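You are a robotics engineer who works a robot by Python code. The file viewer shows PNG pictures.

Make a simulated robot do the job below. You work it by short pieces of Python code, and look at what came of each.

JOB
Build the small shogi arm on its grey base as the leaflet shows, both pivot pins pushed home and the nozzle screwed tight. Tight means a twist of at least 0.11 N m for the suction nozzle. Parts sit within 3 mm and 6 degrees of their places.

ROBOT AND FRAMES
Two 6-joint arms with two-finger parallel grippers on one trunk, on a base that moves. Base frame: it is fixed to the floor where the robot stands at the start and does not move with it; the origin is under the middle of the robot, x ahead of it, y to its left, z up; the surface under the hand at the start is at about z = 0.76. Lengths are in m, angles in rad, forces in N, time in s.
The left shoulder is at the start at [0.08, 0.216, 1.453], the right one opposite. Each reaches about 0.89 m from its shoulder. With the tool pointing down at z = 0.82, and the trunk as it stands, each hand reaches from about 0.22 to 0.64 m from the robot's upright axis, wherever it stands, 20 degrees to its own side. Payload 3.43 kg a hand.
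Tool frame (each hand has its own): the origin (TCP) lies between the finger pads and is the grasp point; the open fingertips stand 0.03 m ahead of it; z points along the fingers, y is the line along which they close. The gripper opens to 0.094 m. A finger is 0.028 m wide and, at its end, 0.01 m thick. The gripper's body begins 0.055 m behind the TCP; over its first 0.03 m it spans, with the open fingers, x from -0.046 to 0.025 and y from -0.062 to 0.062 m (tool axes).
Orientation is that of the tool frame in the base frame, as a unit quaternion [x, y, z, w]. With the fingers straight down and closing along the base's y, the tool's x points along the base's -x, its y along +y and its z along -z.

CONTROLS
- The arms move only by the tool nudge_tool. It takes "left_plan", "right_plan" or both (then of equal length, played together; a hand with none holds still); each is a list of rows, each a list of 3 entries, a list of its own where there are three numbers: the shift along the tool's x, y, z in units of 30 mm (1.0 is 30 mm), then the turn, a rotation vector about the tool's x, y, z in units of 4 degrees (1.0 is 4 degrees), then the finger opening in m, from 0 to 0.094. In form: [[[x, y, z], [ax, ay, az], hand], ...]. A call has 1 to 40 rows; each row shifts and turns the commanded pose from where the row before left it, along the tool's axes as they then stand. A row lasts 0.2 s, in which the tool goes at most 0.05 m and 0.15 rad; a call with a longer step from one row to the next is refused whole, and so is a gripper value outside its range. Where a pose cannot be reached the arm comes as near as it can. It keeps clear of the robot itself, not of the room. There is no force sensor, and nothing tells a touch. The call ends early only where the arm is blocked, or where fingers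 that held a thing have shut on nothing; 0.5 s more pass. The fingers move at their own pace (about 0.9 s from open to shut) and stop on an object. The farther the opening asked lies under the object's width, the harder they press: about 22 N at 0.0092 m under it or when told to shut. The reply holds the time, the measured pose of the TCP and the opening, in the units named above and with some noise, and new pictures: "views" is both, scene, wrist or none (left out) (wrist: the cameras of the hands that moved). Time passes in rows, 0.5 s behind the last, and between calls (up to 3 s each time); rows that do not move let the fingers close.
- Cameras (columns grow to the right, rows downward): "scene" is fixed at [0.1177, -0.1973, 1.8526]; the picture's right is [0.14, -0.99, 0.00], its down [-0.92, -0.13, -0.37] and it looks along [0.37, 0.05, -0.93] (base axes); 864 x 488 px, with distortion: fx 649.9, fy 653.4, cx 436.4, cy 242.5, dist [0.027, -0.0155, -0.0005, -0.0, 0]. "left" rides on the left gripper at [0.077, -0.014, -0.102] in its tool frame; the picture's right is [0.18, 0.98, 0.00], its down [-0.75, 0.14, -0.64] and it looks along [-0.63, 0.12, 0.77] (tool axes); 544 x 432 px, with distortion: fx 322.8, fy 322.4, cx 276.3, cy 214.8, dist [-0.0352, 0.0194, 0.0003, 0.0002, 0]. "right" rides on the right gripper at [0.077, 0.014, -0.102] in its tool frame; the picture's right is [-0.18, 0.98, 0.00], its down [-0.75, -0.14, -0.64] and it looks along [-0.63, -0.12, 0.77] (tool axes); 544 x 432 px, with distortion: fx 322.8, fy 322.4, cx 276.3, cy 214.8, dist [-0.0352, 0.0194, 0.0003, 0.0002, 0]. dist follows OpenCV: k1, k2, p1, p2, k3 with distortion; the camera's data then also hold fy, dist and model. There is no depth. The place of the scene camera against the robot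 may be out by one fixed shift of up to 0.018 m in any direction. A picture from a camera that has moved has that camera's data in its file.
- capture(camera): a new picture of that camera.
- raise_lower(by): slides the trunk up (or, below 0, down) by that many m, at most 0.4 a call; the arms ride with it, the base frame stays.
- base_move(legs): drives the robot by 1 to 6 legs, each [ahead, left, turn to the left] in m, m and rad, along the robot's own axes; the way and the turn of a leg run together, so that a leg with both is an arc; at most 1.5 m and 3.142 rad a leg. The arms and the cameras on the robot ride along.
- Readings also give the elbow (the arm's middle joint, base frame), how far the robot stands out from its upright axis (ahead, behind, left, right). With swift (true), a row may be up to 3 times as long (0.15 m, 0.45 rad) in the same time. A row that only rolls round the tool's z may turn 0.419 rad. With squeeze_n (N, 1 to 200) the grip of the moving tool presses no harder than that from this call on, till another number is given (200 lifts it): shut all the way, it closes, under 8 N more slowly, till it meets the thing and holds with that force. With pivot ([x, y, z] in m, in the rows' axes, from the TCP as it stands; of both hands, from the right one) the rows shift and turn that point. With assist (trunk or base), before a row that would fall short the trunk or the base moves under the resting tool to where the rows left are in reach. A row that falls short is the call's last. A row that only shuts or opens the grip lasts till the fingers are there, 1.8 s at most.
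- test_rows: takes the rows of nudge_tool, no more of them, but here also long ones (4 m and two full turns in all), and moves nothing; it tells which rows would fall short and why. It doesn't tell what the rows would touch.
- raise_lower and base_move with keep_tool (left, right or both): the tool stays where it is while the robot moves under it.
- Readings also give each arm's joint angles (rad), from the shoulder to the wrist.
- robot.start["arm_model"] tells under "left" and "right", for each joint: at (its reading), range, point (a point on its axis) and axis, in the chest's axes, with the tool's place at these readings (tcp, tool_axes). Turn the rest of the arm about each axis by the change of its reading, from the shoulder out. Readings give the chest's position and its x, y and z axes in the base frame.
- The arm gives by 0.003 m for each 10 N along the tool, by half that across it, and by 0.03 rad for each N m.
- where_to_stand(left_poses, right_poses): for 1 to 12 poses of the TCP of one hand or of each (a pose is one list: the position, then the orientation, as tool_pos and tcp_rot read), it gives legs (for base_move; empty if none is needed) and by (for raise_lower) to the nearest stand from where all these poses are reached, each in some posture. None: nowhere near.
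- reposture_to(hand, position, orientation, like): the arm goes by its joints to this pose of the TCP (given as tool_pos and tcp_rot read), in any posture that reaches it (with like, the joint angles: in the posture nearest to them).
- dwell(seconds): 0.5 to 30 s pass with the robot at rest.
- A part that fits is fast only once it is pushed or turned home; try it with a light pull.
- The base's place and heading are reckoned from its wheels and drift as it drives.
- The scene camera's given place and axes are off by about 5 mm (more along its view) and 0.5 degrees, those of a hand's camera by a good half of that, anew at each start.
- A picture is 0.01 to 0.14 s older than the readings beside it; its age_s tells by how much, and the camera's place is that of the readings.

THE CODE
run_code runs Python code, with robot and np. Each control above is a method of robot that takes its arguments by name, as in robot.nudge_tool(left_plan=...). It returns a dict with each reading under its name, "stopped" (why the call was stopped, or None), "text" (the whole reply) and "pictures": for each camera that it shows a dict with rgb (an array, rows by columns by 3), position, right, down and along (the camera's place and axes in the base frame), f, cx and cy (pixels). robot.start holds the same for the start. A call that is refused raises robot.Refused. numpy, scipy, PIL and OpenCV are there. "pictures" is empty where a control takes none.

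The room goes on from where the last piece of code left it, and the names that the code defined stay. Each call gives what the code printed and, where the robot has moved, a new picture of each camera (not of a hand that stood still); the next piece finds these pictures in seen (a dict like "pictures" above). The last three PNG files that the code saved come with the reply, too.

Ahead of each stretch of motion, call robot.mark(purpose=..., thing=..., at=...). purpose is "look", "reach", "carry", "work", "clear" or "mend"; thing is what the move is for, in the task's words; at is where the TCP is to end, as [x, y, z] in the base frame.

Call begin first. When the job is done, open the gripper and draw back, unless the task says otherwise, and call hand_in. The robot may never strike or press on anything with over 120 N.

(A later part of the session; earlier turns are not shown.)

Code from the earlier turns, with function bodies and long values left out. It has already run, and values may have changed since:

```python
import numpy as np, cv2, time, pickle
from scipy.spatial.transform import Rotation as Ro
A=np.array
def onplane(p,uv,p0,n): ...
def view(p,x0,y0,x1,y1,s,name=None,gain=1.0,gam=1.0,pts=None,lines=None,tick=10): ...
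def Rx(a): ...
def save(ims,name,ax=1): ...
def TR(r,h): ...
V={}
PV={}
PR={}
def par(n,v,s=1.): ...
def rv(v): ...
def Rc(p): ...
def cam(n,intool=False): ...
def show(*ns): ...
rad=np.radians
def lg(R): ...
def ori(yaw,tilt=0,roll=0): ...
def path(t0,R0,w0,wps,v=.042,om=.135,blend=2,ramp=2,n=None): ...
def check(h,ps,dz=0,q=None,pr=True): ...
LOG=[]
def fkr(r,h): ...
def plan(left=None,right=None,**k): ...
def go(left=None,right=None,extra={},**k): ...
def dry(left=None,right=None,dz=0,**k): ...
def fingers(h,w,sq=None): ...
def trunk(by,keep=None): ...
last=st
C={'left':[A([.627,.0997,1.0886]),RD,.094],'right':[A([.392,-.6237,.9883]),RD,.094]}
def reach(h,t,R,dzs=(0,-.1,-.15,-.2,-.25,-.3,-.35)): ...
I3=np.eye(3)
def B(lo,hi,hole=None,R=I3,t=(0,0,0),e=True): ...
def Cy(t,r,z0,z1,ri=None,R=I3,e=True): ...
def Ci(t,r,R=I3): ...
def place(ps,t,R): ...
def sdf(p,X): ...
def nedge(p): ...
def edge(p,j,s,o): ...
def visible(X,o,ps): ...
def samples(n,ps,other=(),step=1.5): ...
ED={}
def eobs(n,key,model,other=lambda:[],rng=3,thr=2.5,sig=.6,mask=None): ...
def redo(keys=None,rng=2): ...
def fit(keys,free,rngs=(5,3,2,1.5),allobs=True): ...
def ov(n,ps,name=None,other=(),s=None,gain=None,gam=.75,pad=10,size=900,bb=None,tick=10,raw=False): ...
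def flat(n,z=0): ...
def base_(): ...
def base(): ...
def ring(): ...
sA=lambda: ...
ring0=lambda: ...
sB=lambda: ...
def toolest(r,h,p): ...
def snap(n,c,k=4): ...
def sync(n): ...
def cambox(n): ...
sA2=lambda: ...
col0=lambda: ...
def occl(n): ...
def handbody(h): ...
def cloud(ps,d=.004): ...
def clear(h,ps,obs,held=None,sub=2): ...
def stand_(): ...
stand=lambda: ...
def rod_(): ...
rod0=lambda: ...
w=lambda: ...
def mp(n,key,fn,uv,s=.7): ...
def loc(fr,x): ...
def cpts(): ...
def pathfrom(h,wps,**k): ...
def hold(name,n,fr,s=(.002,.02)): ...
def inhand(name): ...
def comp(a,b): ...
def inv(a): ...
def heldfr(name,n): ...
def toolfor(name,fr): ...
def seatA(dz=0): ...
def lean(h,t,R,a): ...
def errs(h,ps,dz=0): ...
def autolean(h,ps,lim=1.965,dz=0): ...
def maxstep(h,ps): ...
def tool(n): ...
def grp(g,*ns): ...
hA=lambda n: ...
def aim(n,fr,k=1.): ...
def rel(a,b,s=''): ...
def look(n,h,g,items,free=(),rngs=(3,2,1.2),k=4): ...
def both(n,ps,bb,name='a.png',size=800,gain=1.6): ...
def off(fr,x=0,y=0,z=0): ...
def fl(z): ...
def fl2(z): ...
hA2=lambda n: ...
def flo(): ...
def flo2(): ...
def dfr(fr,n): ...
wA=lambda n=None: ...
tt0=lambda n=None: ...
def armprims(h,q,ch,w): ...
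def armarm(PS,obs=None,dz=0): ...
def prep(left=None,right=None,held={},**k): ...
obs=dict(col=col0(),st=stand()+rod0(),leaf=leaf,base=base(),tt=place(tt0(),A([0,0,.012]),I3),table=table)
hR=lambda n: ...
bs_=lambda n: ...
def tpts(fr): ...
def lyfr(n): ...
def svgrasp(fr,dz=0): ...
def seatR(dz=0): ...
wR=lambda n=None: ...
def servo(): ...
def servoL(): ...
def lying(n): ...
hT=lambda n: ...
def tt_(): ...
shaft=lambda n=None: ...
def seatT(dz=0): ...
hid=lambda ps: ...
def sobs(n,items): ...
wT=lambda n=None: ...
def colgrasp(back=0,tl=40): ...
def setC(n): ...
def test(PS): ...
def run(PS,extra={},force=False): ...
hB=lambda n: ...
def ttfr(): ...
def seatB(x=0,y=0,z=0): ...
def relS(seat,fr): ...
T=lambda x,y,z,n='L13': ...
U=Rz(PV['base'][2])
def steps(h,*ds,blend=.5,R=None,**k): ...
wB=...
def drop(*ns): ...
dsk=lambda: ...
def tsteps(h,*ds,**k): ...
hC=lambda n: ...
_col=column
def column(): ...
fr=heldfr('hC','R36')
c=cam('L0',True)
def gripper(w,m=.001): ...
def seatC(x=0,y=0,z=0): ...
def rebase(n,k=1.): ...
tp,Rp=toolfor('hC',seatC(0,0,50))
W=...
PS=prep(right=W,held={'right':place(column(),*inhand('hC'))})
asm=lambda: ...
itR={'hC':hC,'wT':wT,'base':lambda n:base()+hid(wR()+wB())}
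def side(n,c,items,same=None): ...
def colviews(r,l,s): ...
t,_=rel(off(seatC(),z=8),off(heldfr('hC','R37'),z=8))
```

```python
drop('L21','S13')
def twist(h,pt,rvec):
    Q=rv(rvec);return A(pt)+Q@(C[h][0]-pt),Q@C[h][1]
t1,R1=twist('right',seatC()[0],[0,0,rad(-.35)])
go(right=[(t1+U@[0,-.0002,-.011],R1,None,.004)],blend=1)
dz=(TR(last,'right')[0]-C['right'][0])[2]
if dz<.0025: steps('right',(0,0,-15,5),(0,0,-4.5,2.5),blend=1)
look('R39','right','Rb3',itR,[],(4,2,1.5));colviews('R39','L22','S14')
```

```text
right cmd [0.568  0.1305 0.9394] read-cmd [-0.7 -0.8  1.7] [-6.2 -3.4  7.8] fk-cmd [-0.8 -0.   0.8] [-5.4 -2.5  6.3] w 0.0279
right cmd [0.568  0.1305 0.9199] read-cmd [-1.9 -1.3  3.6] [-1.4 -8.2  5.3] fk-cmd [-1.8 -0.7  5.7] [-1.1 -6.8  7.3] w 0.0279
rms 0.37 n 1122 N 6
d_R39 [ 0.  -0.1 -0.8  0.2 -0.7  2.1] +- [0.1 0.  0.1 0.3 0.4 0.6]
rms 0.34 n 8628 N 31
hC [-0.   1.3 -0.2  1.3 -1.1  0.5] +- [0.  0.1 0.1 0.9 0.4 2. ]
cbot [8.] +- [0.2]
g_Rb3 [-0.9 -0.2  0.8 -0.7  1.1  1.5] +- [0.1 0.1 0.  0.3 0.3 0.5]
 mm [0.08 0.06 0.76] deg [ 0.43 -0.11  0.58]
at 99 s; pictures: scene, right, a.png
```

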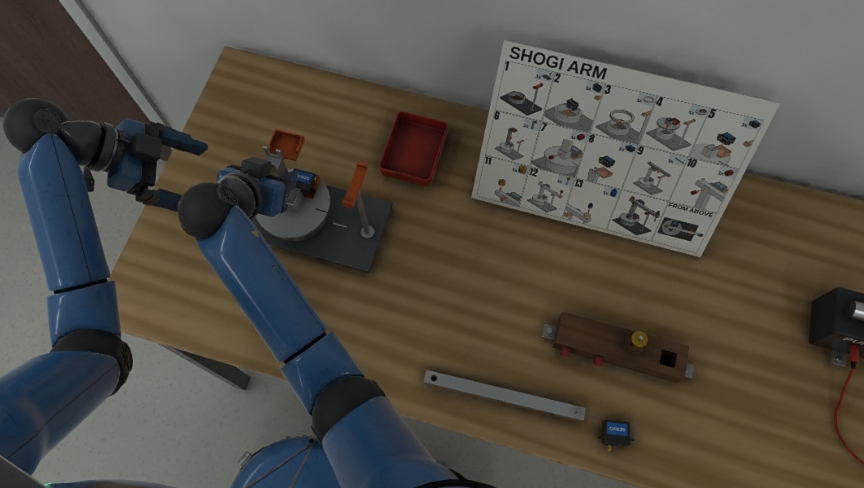

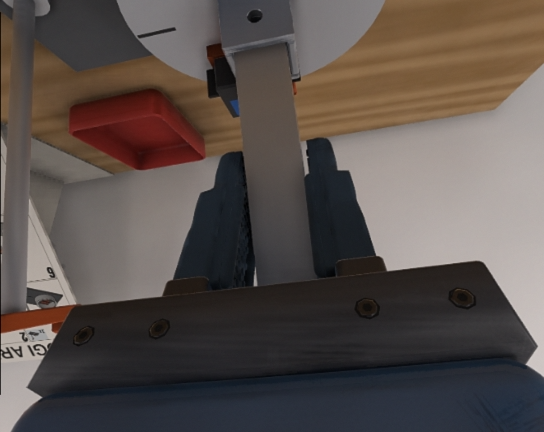

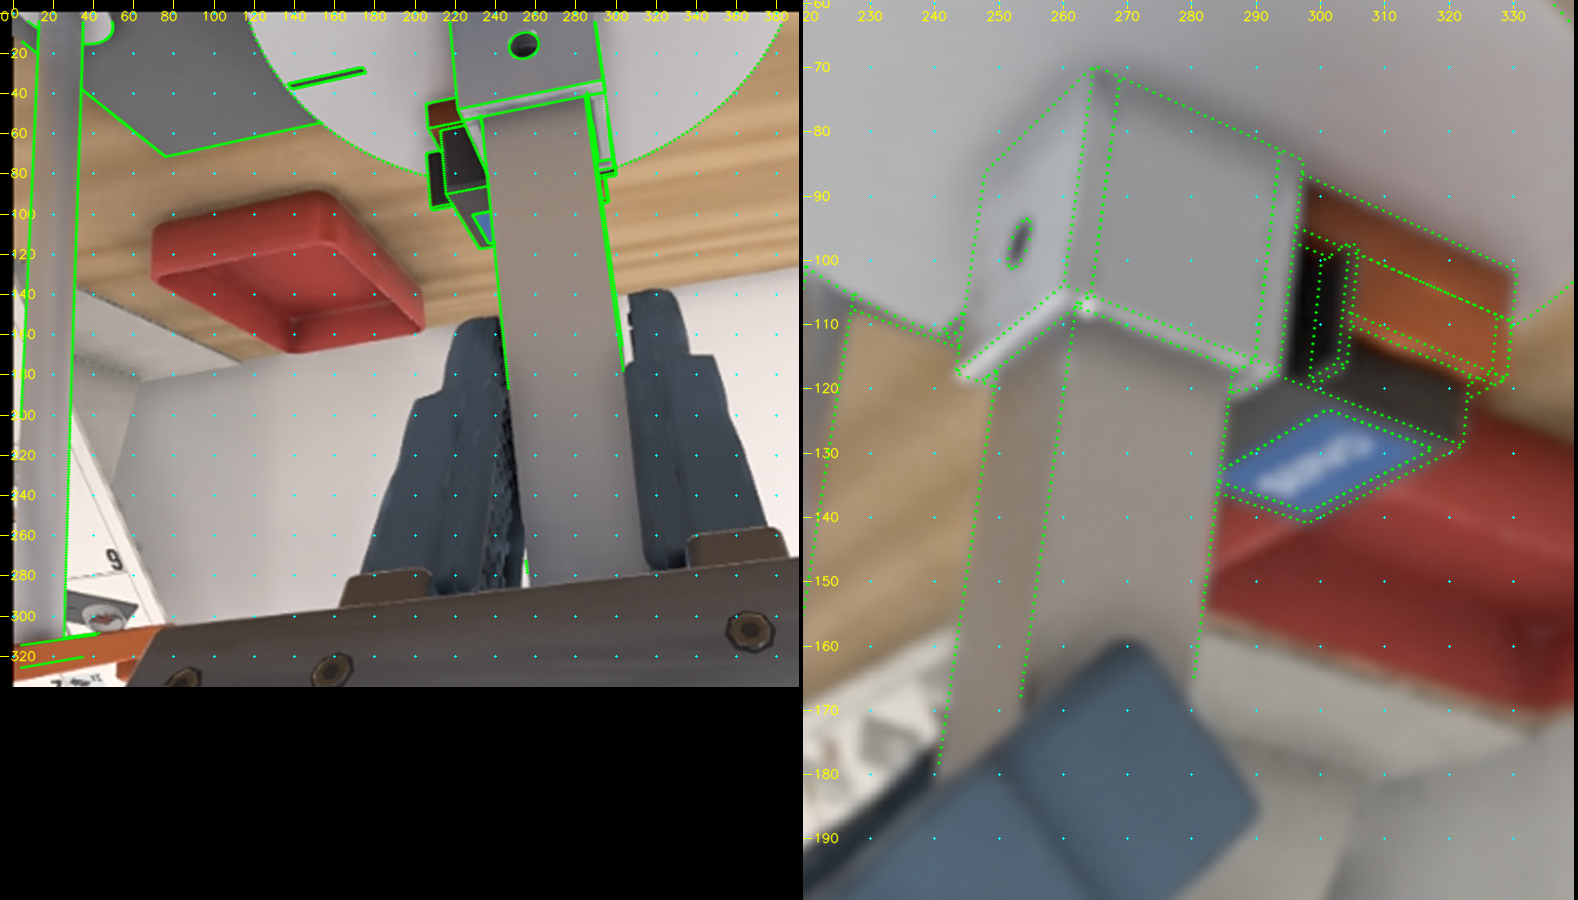

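```python
robot.mark(purpose='clear',thing='column',at=(C['right'][0]-C['right'][1][:,2]*.06).tolist())
steps('right',(0,-.8,3,3),blend=.1);fingers('right',.046)
par('wC',np.zeros(6),[.0006,.0006,.002,.03,.03,.03]);wC=lambda n=None:place(column(),*dfr(seatC(),'wC'))
itR={'wC':wC,'wT':wT,'base':lambda n:base()+hid(wR()+wB())}
look('R40','right','Rb3',itR,['wC'],(4,2,1.5))
itm={'wC':wC,'wT':wT,'wB':wB,'base':lambda:base()+hid(wR())}
ks=side('L23','left',itm,'L19')+side('S15','scene',itm)+[k for k in ED if k[0]=='R40'];fit(ks,['wC','d_R40','d_L23','d_S15'],(3,1.5));show('wC')
a=[ov(n,wT()+m,size=500,bb=[238,0,270,32],raw=r,gain=2) for n,m,r in(('R39',hC('R39'),True),('R40',wC(),False),('R40',wC(),True))];save(a,'a.png')
RP=Rx(-np.pi/2)  # pin axis (local z) -> +v
def pin_():
    rh,lh,rs,ls=PV['pinm'];return [Cy([0,0,0],rh,-lh,0,R=RP),Cy([0,0,0],rs,0,ls,R=RP)]
par('pinm',[.0078,.018,.003,.022],[.001,.003,.0003,.006])
for nm,u in(('p1',-.188),('p2',-.133)): par(nm,[u,-.0555,.018],.006)
def pfr(nm): return comp(flat('st'),(PV[nm],I3))
for nm in('p1','p2'):
    for n in('R32','S4','S13')+(('R0',) if nm=='p2' else ()): eobs(n,nm,lambda nm=nm:place(pin_(),*pfr(nm)),stand)
ks=[k for k in ED if k[1] in('p1','p2')];fit(ks,['p1','p2'],(5,3));fit(ks,['p1','p2','pinm'],(3,1.5));show('p1','p2','pinm','stn')
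pp=lambda:place(pin_(),*pfr('p1'))+place(pin_(),*pfr('p2'))
save([ov('R32',pp(),other=stand(),size=1000),ov('S13',pp(),other=stand(),size=600),ov('R0',pp(),other=stand(),size=300)],'b.png')
```

```text
right cmd [0.5672 0.1306 0.9229] read-cmd [-1.1 -1.7  0.6] [ 1.8 -5.9  8.7] fk-cmd [-0.1 -0.6  1.3] [ 1.7 -8.5  8.4] w 0.0279
right cmd [0.5672 0.1306 0.9229] read-cmd [-0.3 -1.   0.4] [-0.5  2.5 -0.9] fk-cmd [-0.7 -1.4 -0.6] [-2.4  1.4 -1.6] w 0.0457
rms 0.34 n 1257 N 12
d_R40 [-0.6  0.2 -0.3  0.6 -0.6  0.8] +- [0.1 0.  0.1 0.3 0.3 0.6]
wC [ 0.4 -0.1  0.  -0.4 -1.9  8.5] +- [ 0.3  0.6  2.  29.3  6.4 27.4]
rms 0.36 n 2691 N 24
wC [ 0.5  0.1  0.5  3.3 -2.7  1.5] +- [0.1 0.1 0.1 1.4 0.9 3.5]
rms 0.5 n 197 N 6
rms 0.41 n 182 N 10
p1 [-189.5  -56.6   21.8] +- [0.3 0.5 0.6]
p2 [-133.9  -55.5   20.3] +- [0.1 0.1 0.1]
pinm [ 7.7 19.6  3.  22. ] +- [0.1 0.3 0.3 6. ]
stn [206.2  54.8  35.6] +- [0.]
at 101 s; pictures: scene, right, a.png, b.png
```

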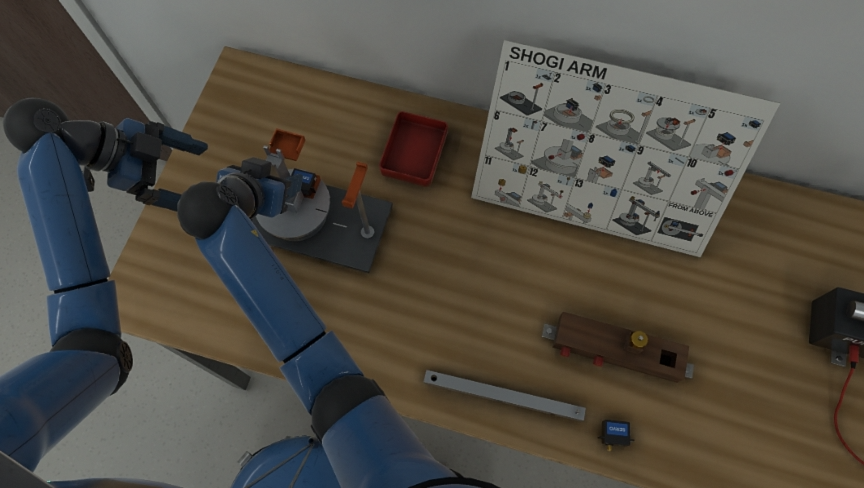

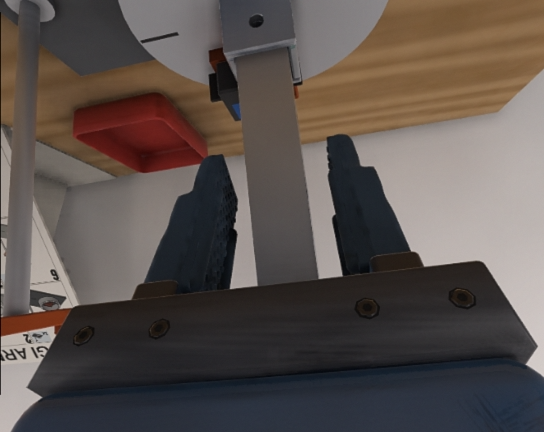

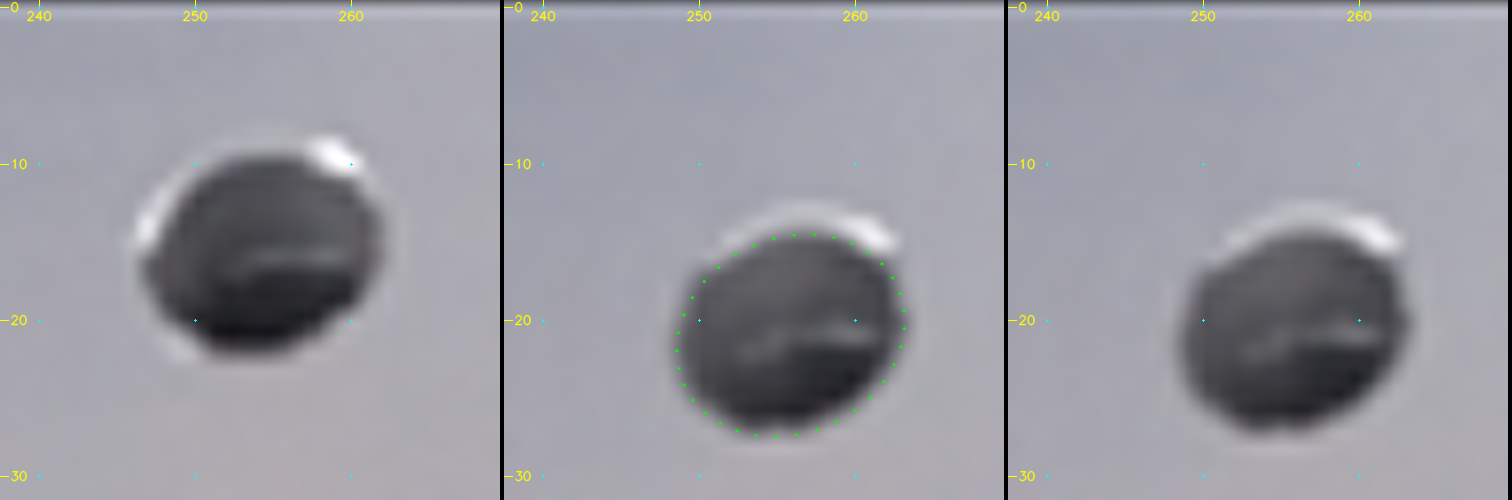

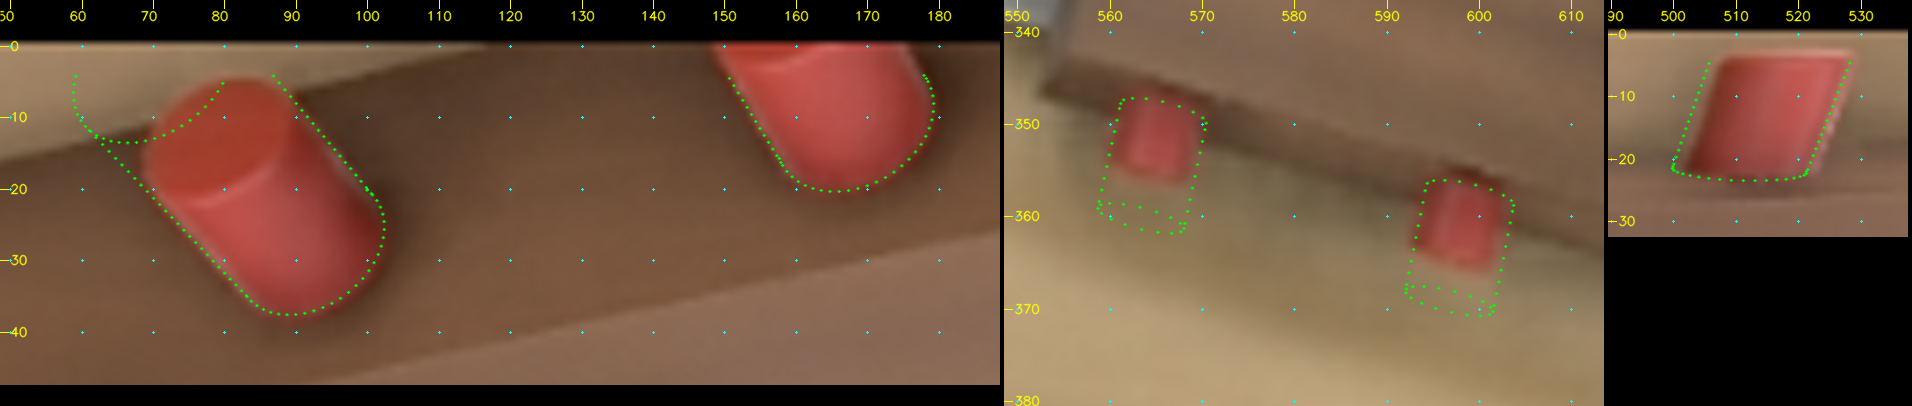

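```python
par('pinm',[.007,.0135,.003,.022],[.001,.002,.0003,.006]);PV['p1'][1:]=[-.055,.021];PV['p2'][:]=[-.1345,-.055,.021]
fit(ks,['p1','p2','pinm'],(2.5,1.5,1.2));show('p1','p2','pinm')
def pingrasp(fr,back=0,tl=25):
    R=fr[1]@ori(90,tl);apex=loc(fr,[0,-.0012,-.0032]);return apex-R@[-.0136,0,.0325+back],R
obs['base']=base()+wR()+wT()+wB();obs['col']=wC();obs['pins']=pp()
g=pingrasp(pfr('p2'),.03);c0=C['right'][0]
W=[(c0-C['right'][1][:,2]*.06,None,None,.025),([.445,.02,.94],ori(-8,30),None),([.43,-.25,.87],ori(-8,20),None),(g[0]+[.005,0,.02],g[1],.034),(*g,None,.012)]
PS=prep(right=W);clear('right',[(*pingrasp(pfr('p2')),.03)],obs)
robot.mark(purpose='reach',thing='first pivot pin, by its red head',at=pingrasp(pfr('p2'))[0].tolist())
run(PS)
itP={'st':lambda n:stand(),'p1':lambda n:place(pin_(),*pfr('p1')),'p2':lambda n:place(pin_(),*pfr('p2')),'rod':lambda n:rod0()}
look('R41','right','Rp',itP,['g_Rp'],(6,3,1.5));snap('S16','scene',8)
ov('R41',pp()+stand()+rod0(),'a.png',size=1500)
```

```text
rms 0.39 n 210 N 10
p1 [-189.2  -55.9   21.2] +- [0.2 0.5 0.6]
p2 [-134.7  -56.    21.5] +- [0.1 0.1 0.1]
pinm [ 7.5 12.1  3.  22. ] +- [0.1 0.1 0.3 6. ]
right 21 rows err 0.0000 margin [1.03 0.92 0.35 2.31 0.21 2.12] end [ 0.81 -0.23  2.08  0.27 -1.51 -0.64] elbow [ 0.05 -0.18  0.96] minz 0.96 maxdq 0.16
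  step 0.041 0.047
right clear {'body-col': (10.9, 0), 'fing-col': (5.5, 0), 'fing-base': (25.3, 5), 'fing-st': (15.6, 19), 'fing-pins': (18.7, 20)}
arm-arm 0.028 @1 links-obs 0.086 @0
right clear {'fing-st': (3.7, 0), 'fing-table': (7.2, 0), 'fing-pins': (7.5, 0)}
right cmd [ 0.352  -0.4204  0.8282] read-cmd [2.3 0.  0.7] [4.4 1.5 6.3] fk-cmd [2.  0.3 0.3] [2.7 4.4 5.9] w 0.0337
rms 0.27 n 696 N 12
d_R41 [ 0.   0.1  0.1 -0.6 -0.  -0.8] +- [0.5 0.5 0.5 1.3 1.4 1.4]
g_Rp [ 0.   0.2  0.6 -2.6 -0.2 -3. ] +- [0.5 0.5 0.5 1.4 1.5 1.5]
at 105 s; pictures: scene, right, a.png
```

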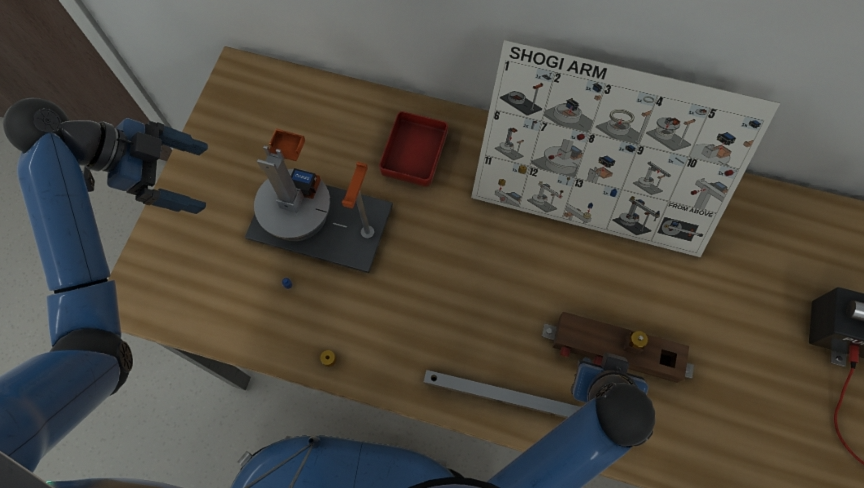

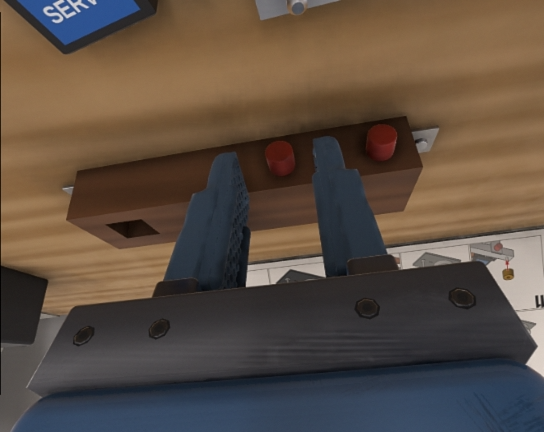

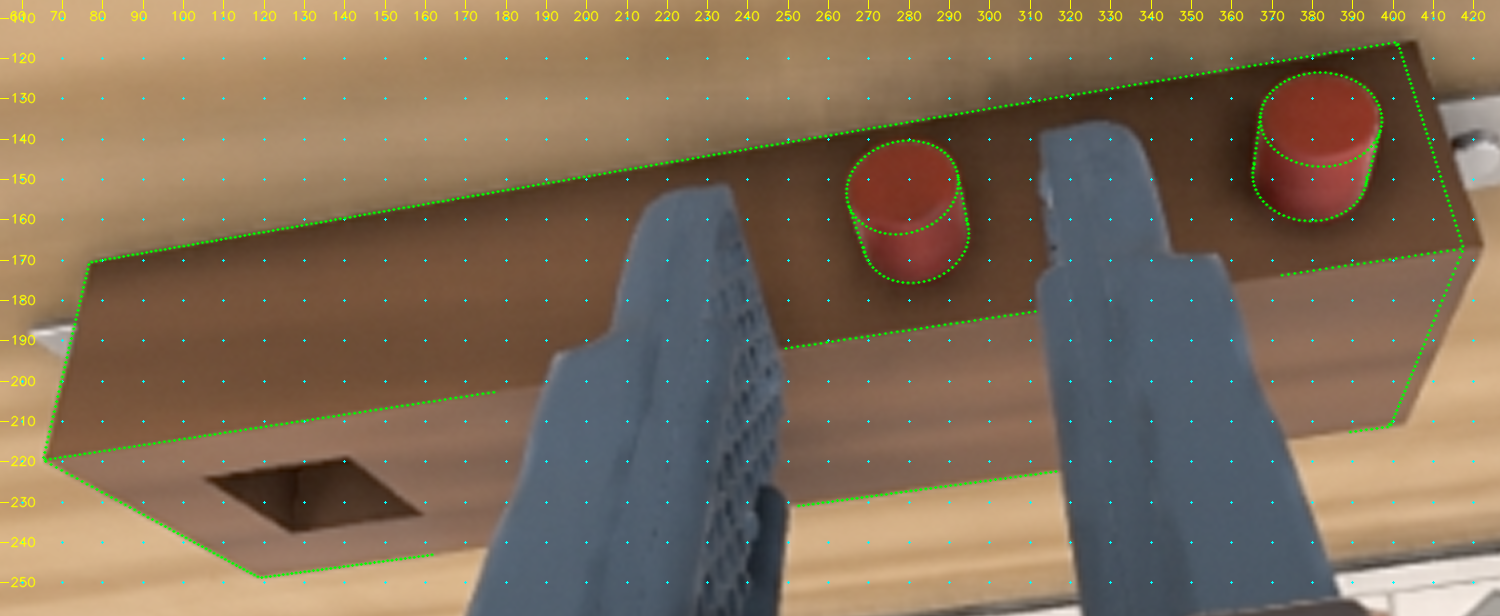

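```python
PV['stn'][0]=.209
sobs('S16',{'wC':wC,'wT':wT,'wB':wB,'base':lambda:base()+hid(wR())})
fit([k for k in ED if k[1] in('st','p1','p2')],None,(2,1.2));show('p1','p2','pinm','stn','wC')
g=pingrasp(pfr('p2'))
go(right=[(*aim('R41',g),.028,.01)],blend=1.5)
look('R42','right','Rp',itP,[],(5,3,1.2));rel(g,tool('R42'));print('apex',loc(comp(inv(pfr('p2')),tool('R42')),[-.0133,0,.03]))
ov('R42',pp()+stand(),'a.png',size=700,bb=[220,130,340,230])
```

```text
rms 0.32 n 57111 N 782
p1 [-189.3  -55.9   21.2] +- [0.2 0.2 0.2]
p2 [-134.7  -56.    21.4] +- [0.2 0.1 0.1]
pinm [ 7.6 12.2  3.  22. ] +- [0.  0.1 0.3 6. ]
stn [209.2  54.8  35.7] +- [0.2 0.1 0.1]
wC [ 0.5  0.1  0.6  3.6 -2.5  1. ] +- [0.1 0.1 0.2 1.3 0.9 3.5]
right cmd [ 0.3631 -0.4225  0.8002] read-cmd [ 0.6 -1.1  1.6] [-0.8  1.5  4.8] fk-cmd [ 1.6 -1.5  1.9] [-1.9 -0.5  3. ] w 0.0287
rms 0.2 n 754 N 6
d_R42 [ 0.3  0.2 -0.6  1.1  0.2 -1.3] +- [0.1 0.  0.  0.3 0.7 0.6]
 mm [ 0.22 -1.26 -1.02] deg [ 0.21 -0.21  0.09]
apex [ 0.0014 -0.0031 -0.0001]
at 107 s; pictures: scene, right, a.png
```

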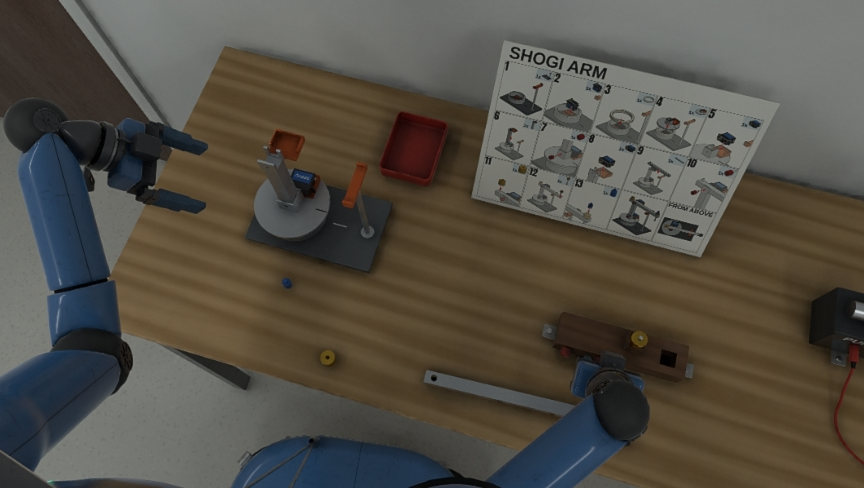

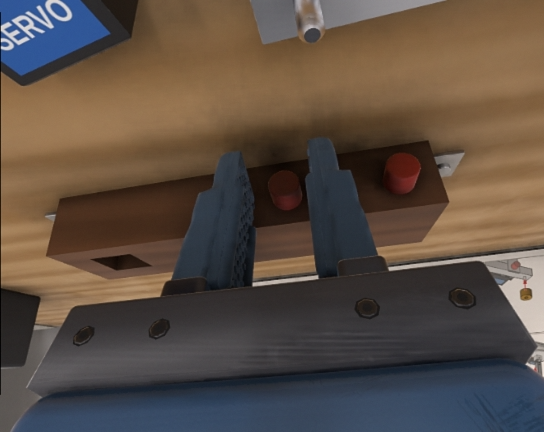

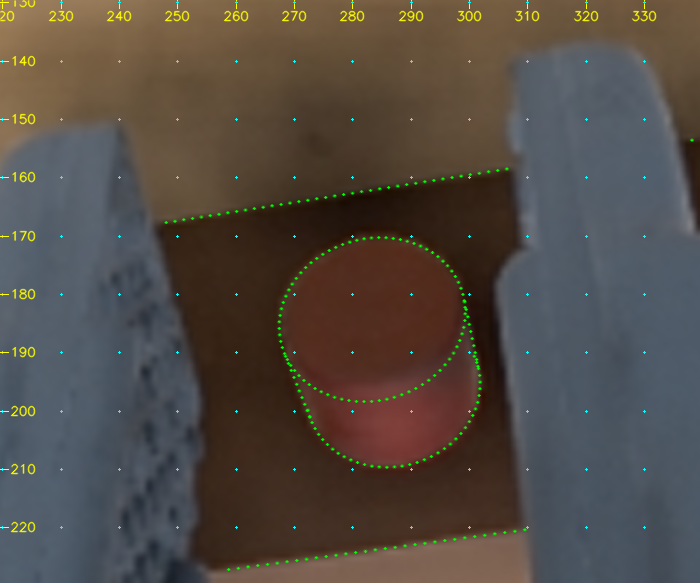

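```python
Us=flat('st')[1]
go(right=[(C['right'][0]+Us@[-.0013,.0008,-.0019],None,.022,.002)],blend=.3);fingers('right',0)
look('R43','right','Rp',{k:itP[k] for k in('st','p1')},[],(4,2,1.2));print('apex',loc(comp(inv(pfr('p2')),tool('R43')),[-.0133,0,.03]))
hold('hP','R43',pfr('p2'),[.0005,.0005,.0005,.03,1e-5,.03]);hP=lambda n:place(pin_(),*heldfr('hP',n))
def holeL(x=0,y=0,z=0): return off(ttfr(),x,y-PV['ttm'][2]*1e3,z+PV['thole'][0]*1e3)
robot.mark(purpose='carry',thing='first pivot pin, out of the stand to the socket',at=toolfor('hP',holeL())[0].tolist())
steps('right',(0,-8,0,4),(0,-26,0,8),R=Us,blend=1)
look('R44','right','Rp',{k:itP[k] for k in('st','p1')},[],(4,2,1.2));rel(pfr('p2'),heldfr('hP','R44'));snap('S17','scene')
both('R44',hP('R44'),[240,150,330,240],size=700,gain=2)
```

```text
right cmd [ 0.364  -0.4213  0.7983] read-cmd [ 3.5 -1.   1.8] [-0.8  1.5  4.8] fk-cmd [ 2.2 -0.4  0.8] [0.6 1.  3.3] w 0.0218
right cmd [ 0.364  -0.4213  0.7983] read-cmd [ 3.7 -1.   1.5] [-0.8  1.5  4.8] fk-cmd [ 2.4 -0.8  0.9] [-0.5 -0.4  2.8] w 0.0136
rms 0.21 n 693 N 6
d_R43 [-0.9 -0.3 -0.7  0.5  0.  -1.1] +- [0.1 0.1 0.1 0.4 0.7 0.8]
apex [-0.0002 -0.0013 -0.0025]
Traceback (most recent call last):
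  File "code79", line 8, in <module>
    steps('right',(0,-8,0,4),(0,-26,0,8),R=Us,blend=1)
    ~~~~~^^^^^^^^^^^^^^^^^^^^^^^^^^^^^^^^^^^^^^^^^^^^^
  File "code66", line 6, in steps
    return go(**{h:W},blend=blend,**k)
  File "code63", line 8, in run
    if 'every row is in reach' not in tx and not force: raise Exception('NOT RUN: '+tx)
                                                        ^^^^^^^^^^^^^^^^^^^^^^^^^^^^^^^
Exception: NOT RUN: right hand would fall short: row 4, 5, 6, 7 (row 4: the arm would meet the robot's body; short by 0.006 m and 0.0 rad; the last pose is in reach with the trunk moved by -0.1 m; with assist the robot looks for a place from which the rows are in reach)
at 108 s; pictures: scene, right
```

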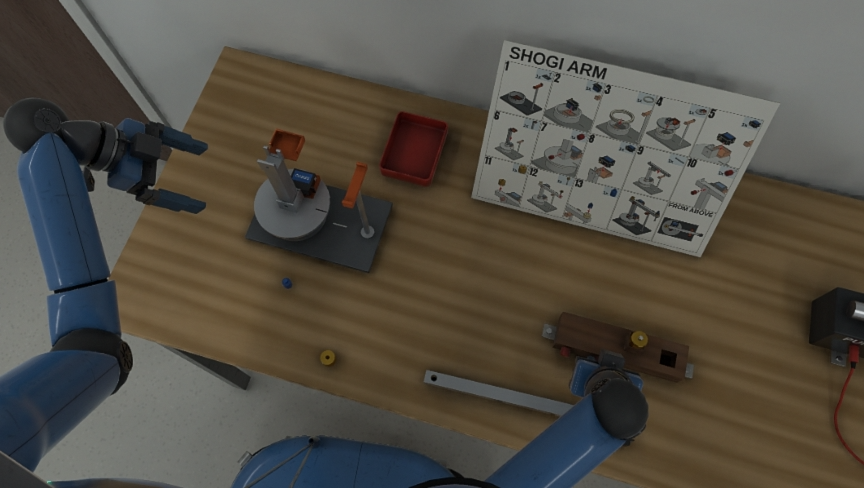

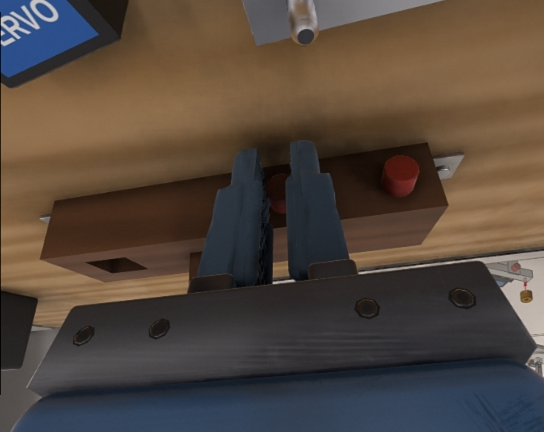

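```python
for dz in(-.1,-.06,.1,.13,.15,.18):
    t0=C['right'][0]-[0,0,dz]
    ps=[(C['right'][0]+[.03,-.03,0],C['right'][1],0),(t0+[.03,-.03,0],C['right'][1],0)]+[(t0+Us@[0,-d,0],C['right'][1],0) for d in(0,.01,.02,.025,.03,.035,.04)]
    print(dz,test({'right':ps})[:170]);check('right',ps)
print(robot.where_to_stand(right_poses=[[*(C['right'][0]+Us@[0,-d,0]).tolist(),*Ro.from_matrix(C['right'][1]).as_quat().tolist()] for d in(0,.035)])['text'])
tp,Rp=toolfor('hP',holeL())
for dz in(.1,.13,.15):check('right',path(*C['right'],[([.45,0,.9],None,None),(tp,Rp,None)]),dz)
```

```text
-0.1 every row is in reach
right 9 rows err 0.0000 margin [0.99 0.91 0.25 2.57 0.27 2.37] end [ 0.87 -0.24  2.32  0.29 -1.73 -0.64] elbow [ 0.05 -0.18  0.96] minz 0.96 maxdq 0.31
-0.06 right hand would fall short: row 7, 8, 9 (row 7: the arm would meet the robot's body; short by 0.007 m and 0.0 rad; the last pose is in reach with the trunk moved by -0.0
right 9 rows err 0.0000 margin [0.99 0.87 0.35 2.57 0.41 2.33] end [ 0.87 -0.28  2.22  0.29 -1.6  -0.68] elbow [ 0.04 -0.17  0.96] minz 0.96 maxdq 0.18
0.1 right hand would fall short: row 6, 7, 8, 9 (row 6: the arm would meet the robot's body; short by 0.003 m and 0.0 rad; the last pose is in reach with the trunk moved by 0
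right 9 rows err 0.0000 margin [0.99 0.87 0.7  2.54 0.6  2.17] end [ 0.87 -0.28  1.71  0.32 -1.12 -0.83] elbow [ 0.04 -0.17  0.96] minz 0.96 maxdq 0.34
0.13 right hand would fall short: row 8, 9 (row 8: the arm would meet the robot's body; short by 0.003 m and 0.0 rad; the last pose is in reach with the trunk moved by 0.05 m;
right 9 rows err 0.0000 margin [0.99 0.9  0.7  2.52 0.6  2.14] end [ 0.87 -0.25  1.59  0.34 -1.03 -0.86] elbow [ 0.04 -0.17  0.96] minz 0.96 maxdq 0.46
0.15 every row is in reach
right 9 rows err 0.0000 margin [0.99 0.92 0.7  2.51 0.6  2.11] end [ 0.87 -0.23  1.51  0.35 -0.97 -0.89] elbow [ 0.05 -0.18  0.96] minz 0.96 maxdq 0.55
0.18 every row is in reach
right 9 rows err 0.0000 margin [0.99 0.96 0.7  2.48 0.6  2.07] end [ 0.87 -0.19  1.37  0.38 -0.88 -0.93] elbow [ 0.06 -0.19  0.96] minz 0.96 maxdq 0.70
legs: []
by: -0.1
right 17 rows err 0.0000 margin [1.1  0.82 0.66 2.49 0.57 1.98] end [-0.77  0.51  0.91 -0.38 -1.17  1.02] elbow [ 0.23 -0.07  1.12] minz 1.06 maxdq 0.21
right 17 rows err 0.0000 margin [1.1  0.83 0.69 2.46 0.66 1.92] end [-0.77  0.56  0.73 -0.4  -1.05  1.08] elbow [ 0.24 -0.06  1.16] minz 1.09 maxdq 0.23
right 17 rows err 0.0000 margin [1.1  0.85 0.51 2.43 0.72 1.87] end [-0.77  0.62  0.55 -0.43 -0.94  1.14] elbow [ 0.25 -0.05  1.2 ] minz 1.11 maxdq 0.25
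at 108 s; pictures: scene
```

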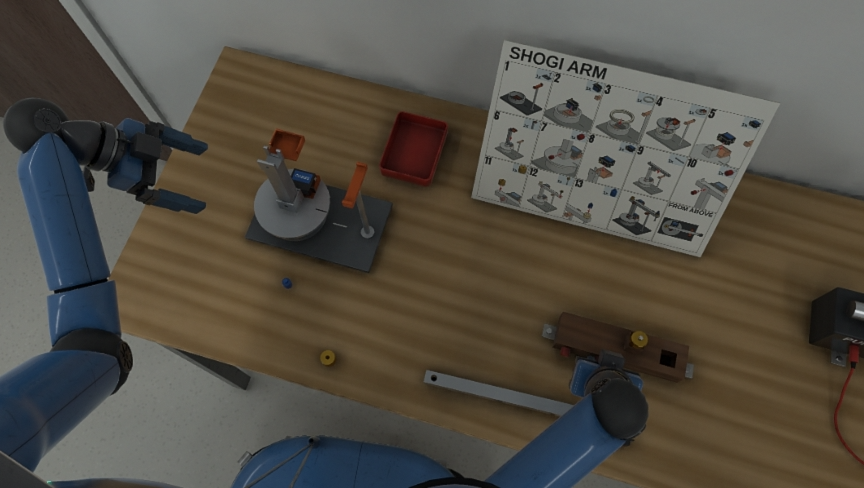

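```python
r=trunk(.15,'both');print(r['text'][-500:])
look('R44','right','Rp2',{k:itP[k] for k in('st','p1')},['g_Rp2'],(4,2,1.2));print('apex',loc(comp(inv(pfr('p2')),tool('R44')),[-.0133,0,.03]));rel(pfr('p2'),heldfr('hP','R44'))
```

```text
left cmd [0.5452 0.2632 0.9541] read-cmd [ 1.  -2.6 -2.5] [ 7.5  0.1 -1. ] fk-cmd [ 1. -2. -2.] [ 5.3 -0.1 -1. ] w 0.0927
right cmd [ 0.364  -0.4213  0.7983] read-cmd [ 3.1 -1.   1.4] [-0.8  1.5  4.8] fk-cmd [ 2.1 -1.1  2.1] [-1.5  1.   4.8] w 0.0136
chest [0.0005, 0.0003, 1.4716]
]
left_elbow: [0.2196, 0.2724, 1.1391]
right_tool_pos: [0.3671, -0.4223, 0.7997]
right_tcp_rot: [0.066, 0.974, -0.016, 0.217]
right_width: 0.0136
right_joint angles: [0.773, -0.147, 0.0, 1.442, 0.312, -0.956, -0.775]
right_elbow: [0.0673, -0.205, 1.1094]
trunk travel left (down, up): [-0.804, 0.036]
robot x, y, heading: [-0.0045, -0.0025, -0.001]
stands out: [0.609, 0.332, 0.456, 0.47]
chest position: [0.0005, 0.0003, 1.4716]
chest axes: [[1.0, 0.0, -0.0001], [0.0, 1.0, 0.0], [0.0001, 0.0, 1.0]]
rms 0.2 n 682 N 12
d_R44 [-0.2  0.  -0.1 -0.1 -0.1 -0.6] +- [0.5 0.5 0.5 1.3 1.4 1.4]
g_Rp2 [-0.9  0.2 -0.4 -0.3 -0.4 -2.4] +- [0.5 0.5 0.5 1.4 1.5 1.5]
apex [-0.0001 -0.0018 -0.0026]
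 mm [ 0.04 -0.54 -0.14] deg [-0.01  0.02  0.01]
at 111 s; pictures: scene
```

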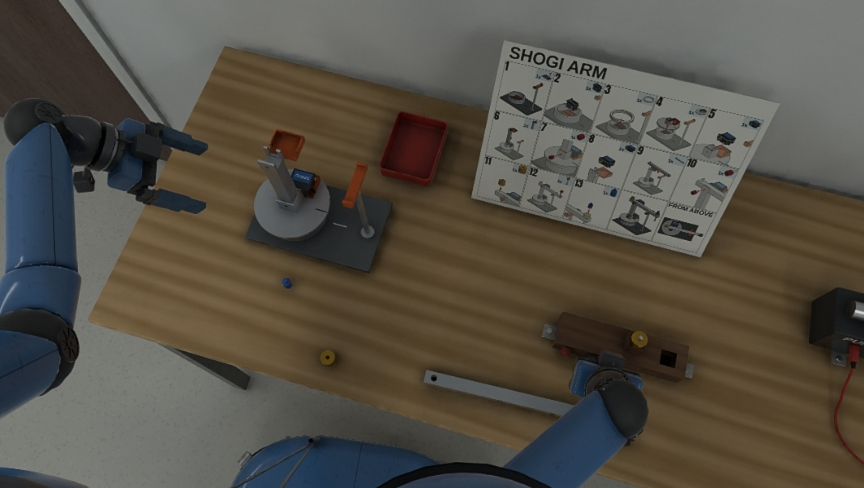

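```python
steps('right',(0,-8,0,4),(0,-26,0,8),R=Us,blend=1)
look('R45','right','Rp2',{k:itP[k] for k in('st','p1')},[],(4,2,1.2));rel(pfr('p2'),heldfr('hP','R45'));snap('S17','scene')
both('R45',hP('R45'),[240,150,330,240],size=700,gain=2)
```

```text
right cmd [ 0.3304 -0.4167  0.7983] read-cmd [ 0.8 -0.5  0.2] [1.6 1.4 3.3] fk-cmd [ 0.9 -0.2  1.8] [-1.5 -0.1  4. ] w 0.0136
rms 0.22 n 433 N 6
d_R45 [ 0.3  0.6  0.4 -0.9  0.   0.6] +- [0.1 0.1 0.1 0.5 1.2 1. ]
 mm [ -0.52 -36.02  -0.5 ] deg [-0.01  0.06  0.05]
at 113 s; pictures: scene, right, a.png
```

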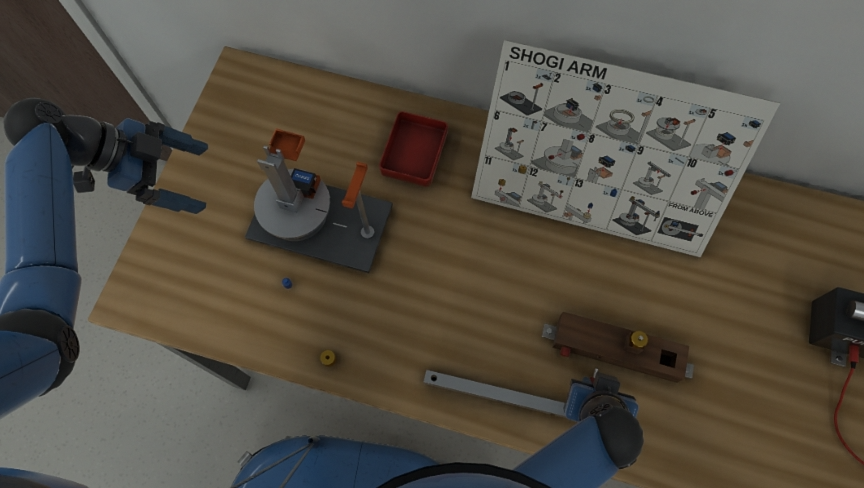

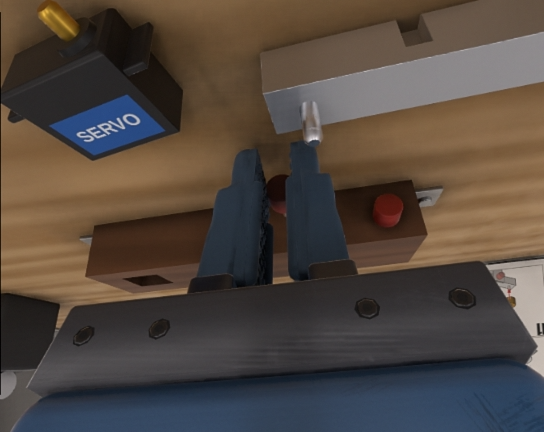

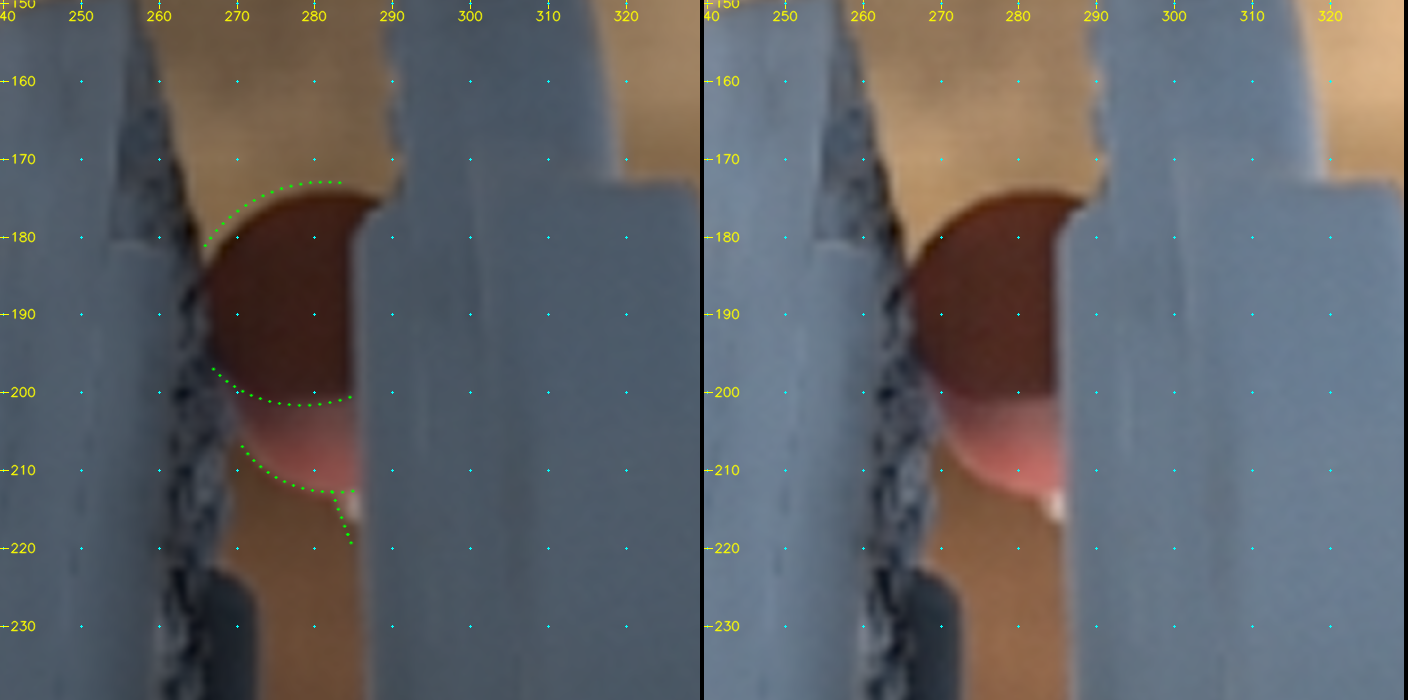

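```python
PV['pinm'][3]=.018
obs['pins']=place(pin_(),*pfr('p1'))
c0=C['right'][0];tp,Rp=toolfor('hP',holeL(0,-24,0));tp=tp-[.001,-.0005,.001]
W=[(c0+Us@[.004,.012,.03],None,None,.015),([.43,-.33,.88],None,None),([.45,.03,.89],None,None),(tp+U@[0,-.035,.018],Rp,None,.03),(tp+U@[0,-.008,0],Rp,None,.015),(tp,Rp,None,.006)]
PS=prep(right=W,held={'right':place(pin_(),*inhand('hP'))});run(PS)
itR={'wT':wT,'wC':wC,'base':lambda n:base()+hid(wR()+wB()+hP(n))}
look('R46','right','Rb4',itR,['g_Rb4'],(6,3,1.5))
look('L24','left','Lw2',{'wC':wC,'wT':wT,'wB':wB,'base':lambda n:base()+hid(wR()+hP('R46'))},['g_Lw2'],(5,3,1.5));snap('S18','scene',6)
rel(holeL(),heldfr('hP','R46'))
both('L24',hP('R46')+wT(),[200,60,280,125],size=900,gain=1.6);both('R46',hP('R46')+wT()+wC(),[200,110,380,290],'b.png',size=800)
```

```text
right 24 rows err 0.0000 margin [1.01 0.92 0.67 2.44 0.72 1.86] end [-0.81  0.53  0.7  -0.42 -1.02  1.14] elbow [ 0.23 -0.06  1.18] minz 1.11 maxdq 0.17
  step 0.041 0.002
right clear {'fing-table': (8.1, 0), 'held-st': (8.7, 2), 'held-table': (14.4, 0), 'fing-st': (16.7, 3), 'fing-pins': (28.0, 4), 'fing-base': (3.2, 22), 'held-base': (7.0, 23), 'held-col': (11.3, 23)}
arm-arm 0.025 @23 links-obs 0.085 @23
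right cmd [0.5126 0.1374 0.8535] read-cmd [ 0.9 -0.6  3.4] [ 0.  -3.5 -1.6] fk-cmd [0.7 0.2 2.9] [ 0.4 -1.9  0.8] w 0.0135
rms 0.43 n 1228 N 12
d_R46 [-0.  -0.  -0.   0.2  0.1  0.1] +- [0.5 0.5 0.5 1.3 1.3 1.3]
g_Rb4 [-0.1 -0.1 -0.1  0.7  0.6  0.5] +- [0.5 0.5 0.5 1.4 1.4 1.4]
rms 0.4 n 1270 N 12
d_L24 [ 0.1  0.3 -0.2  0.4  0.4 -0.1] +- [0.5 0.5 0.5 1.3 1.3 1.3]
g_Lw2 [ 0.4  1.1 -0.8  1.7  1.4 -0.6] +- [0.5 0.5 0.5 1.5 1.4 1.4]
 mm [ -0.14 -24.75   1.83] deg [ 0.08  0.1  -0.01]
at 118 s; pictures: scene, right, a.png, b.png
```

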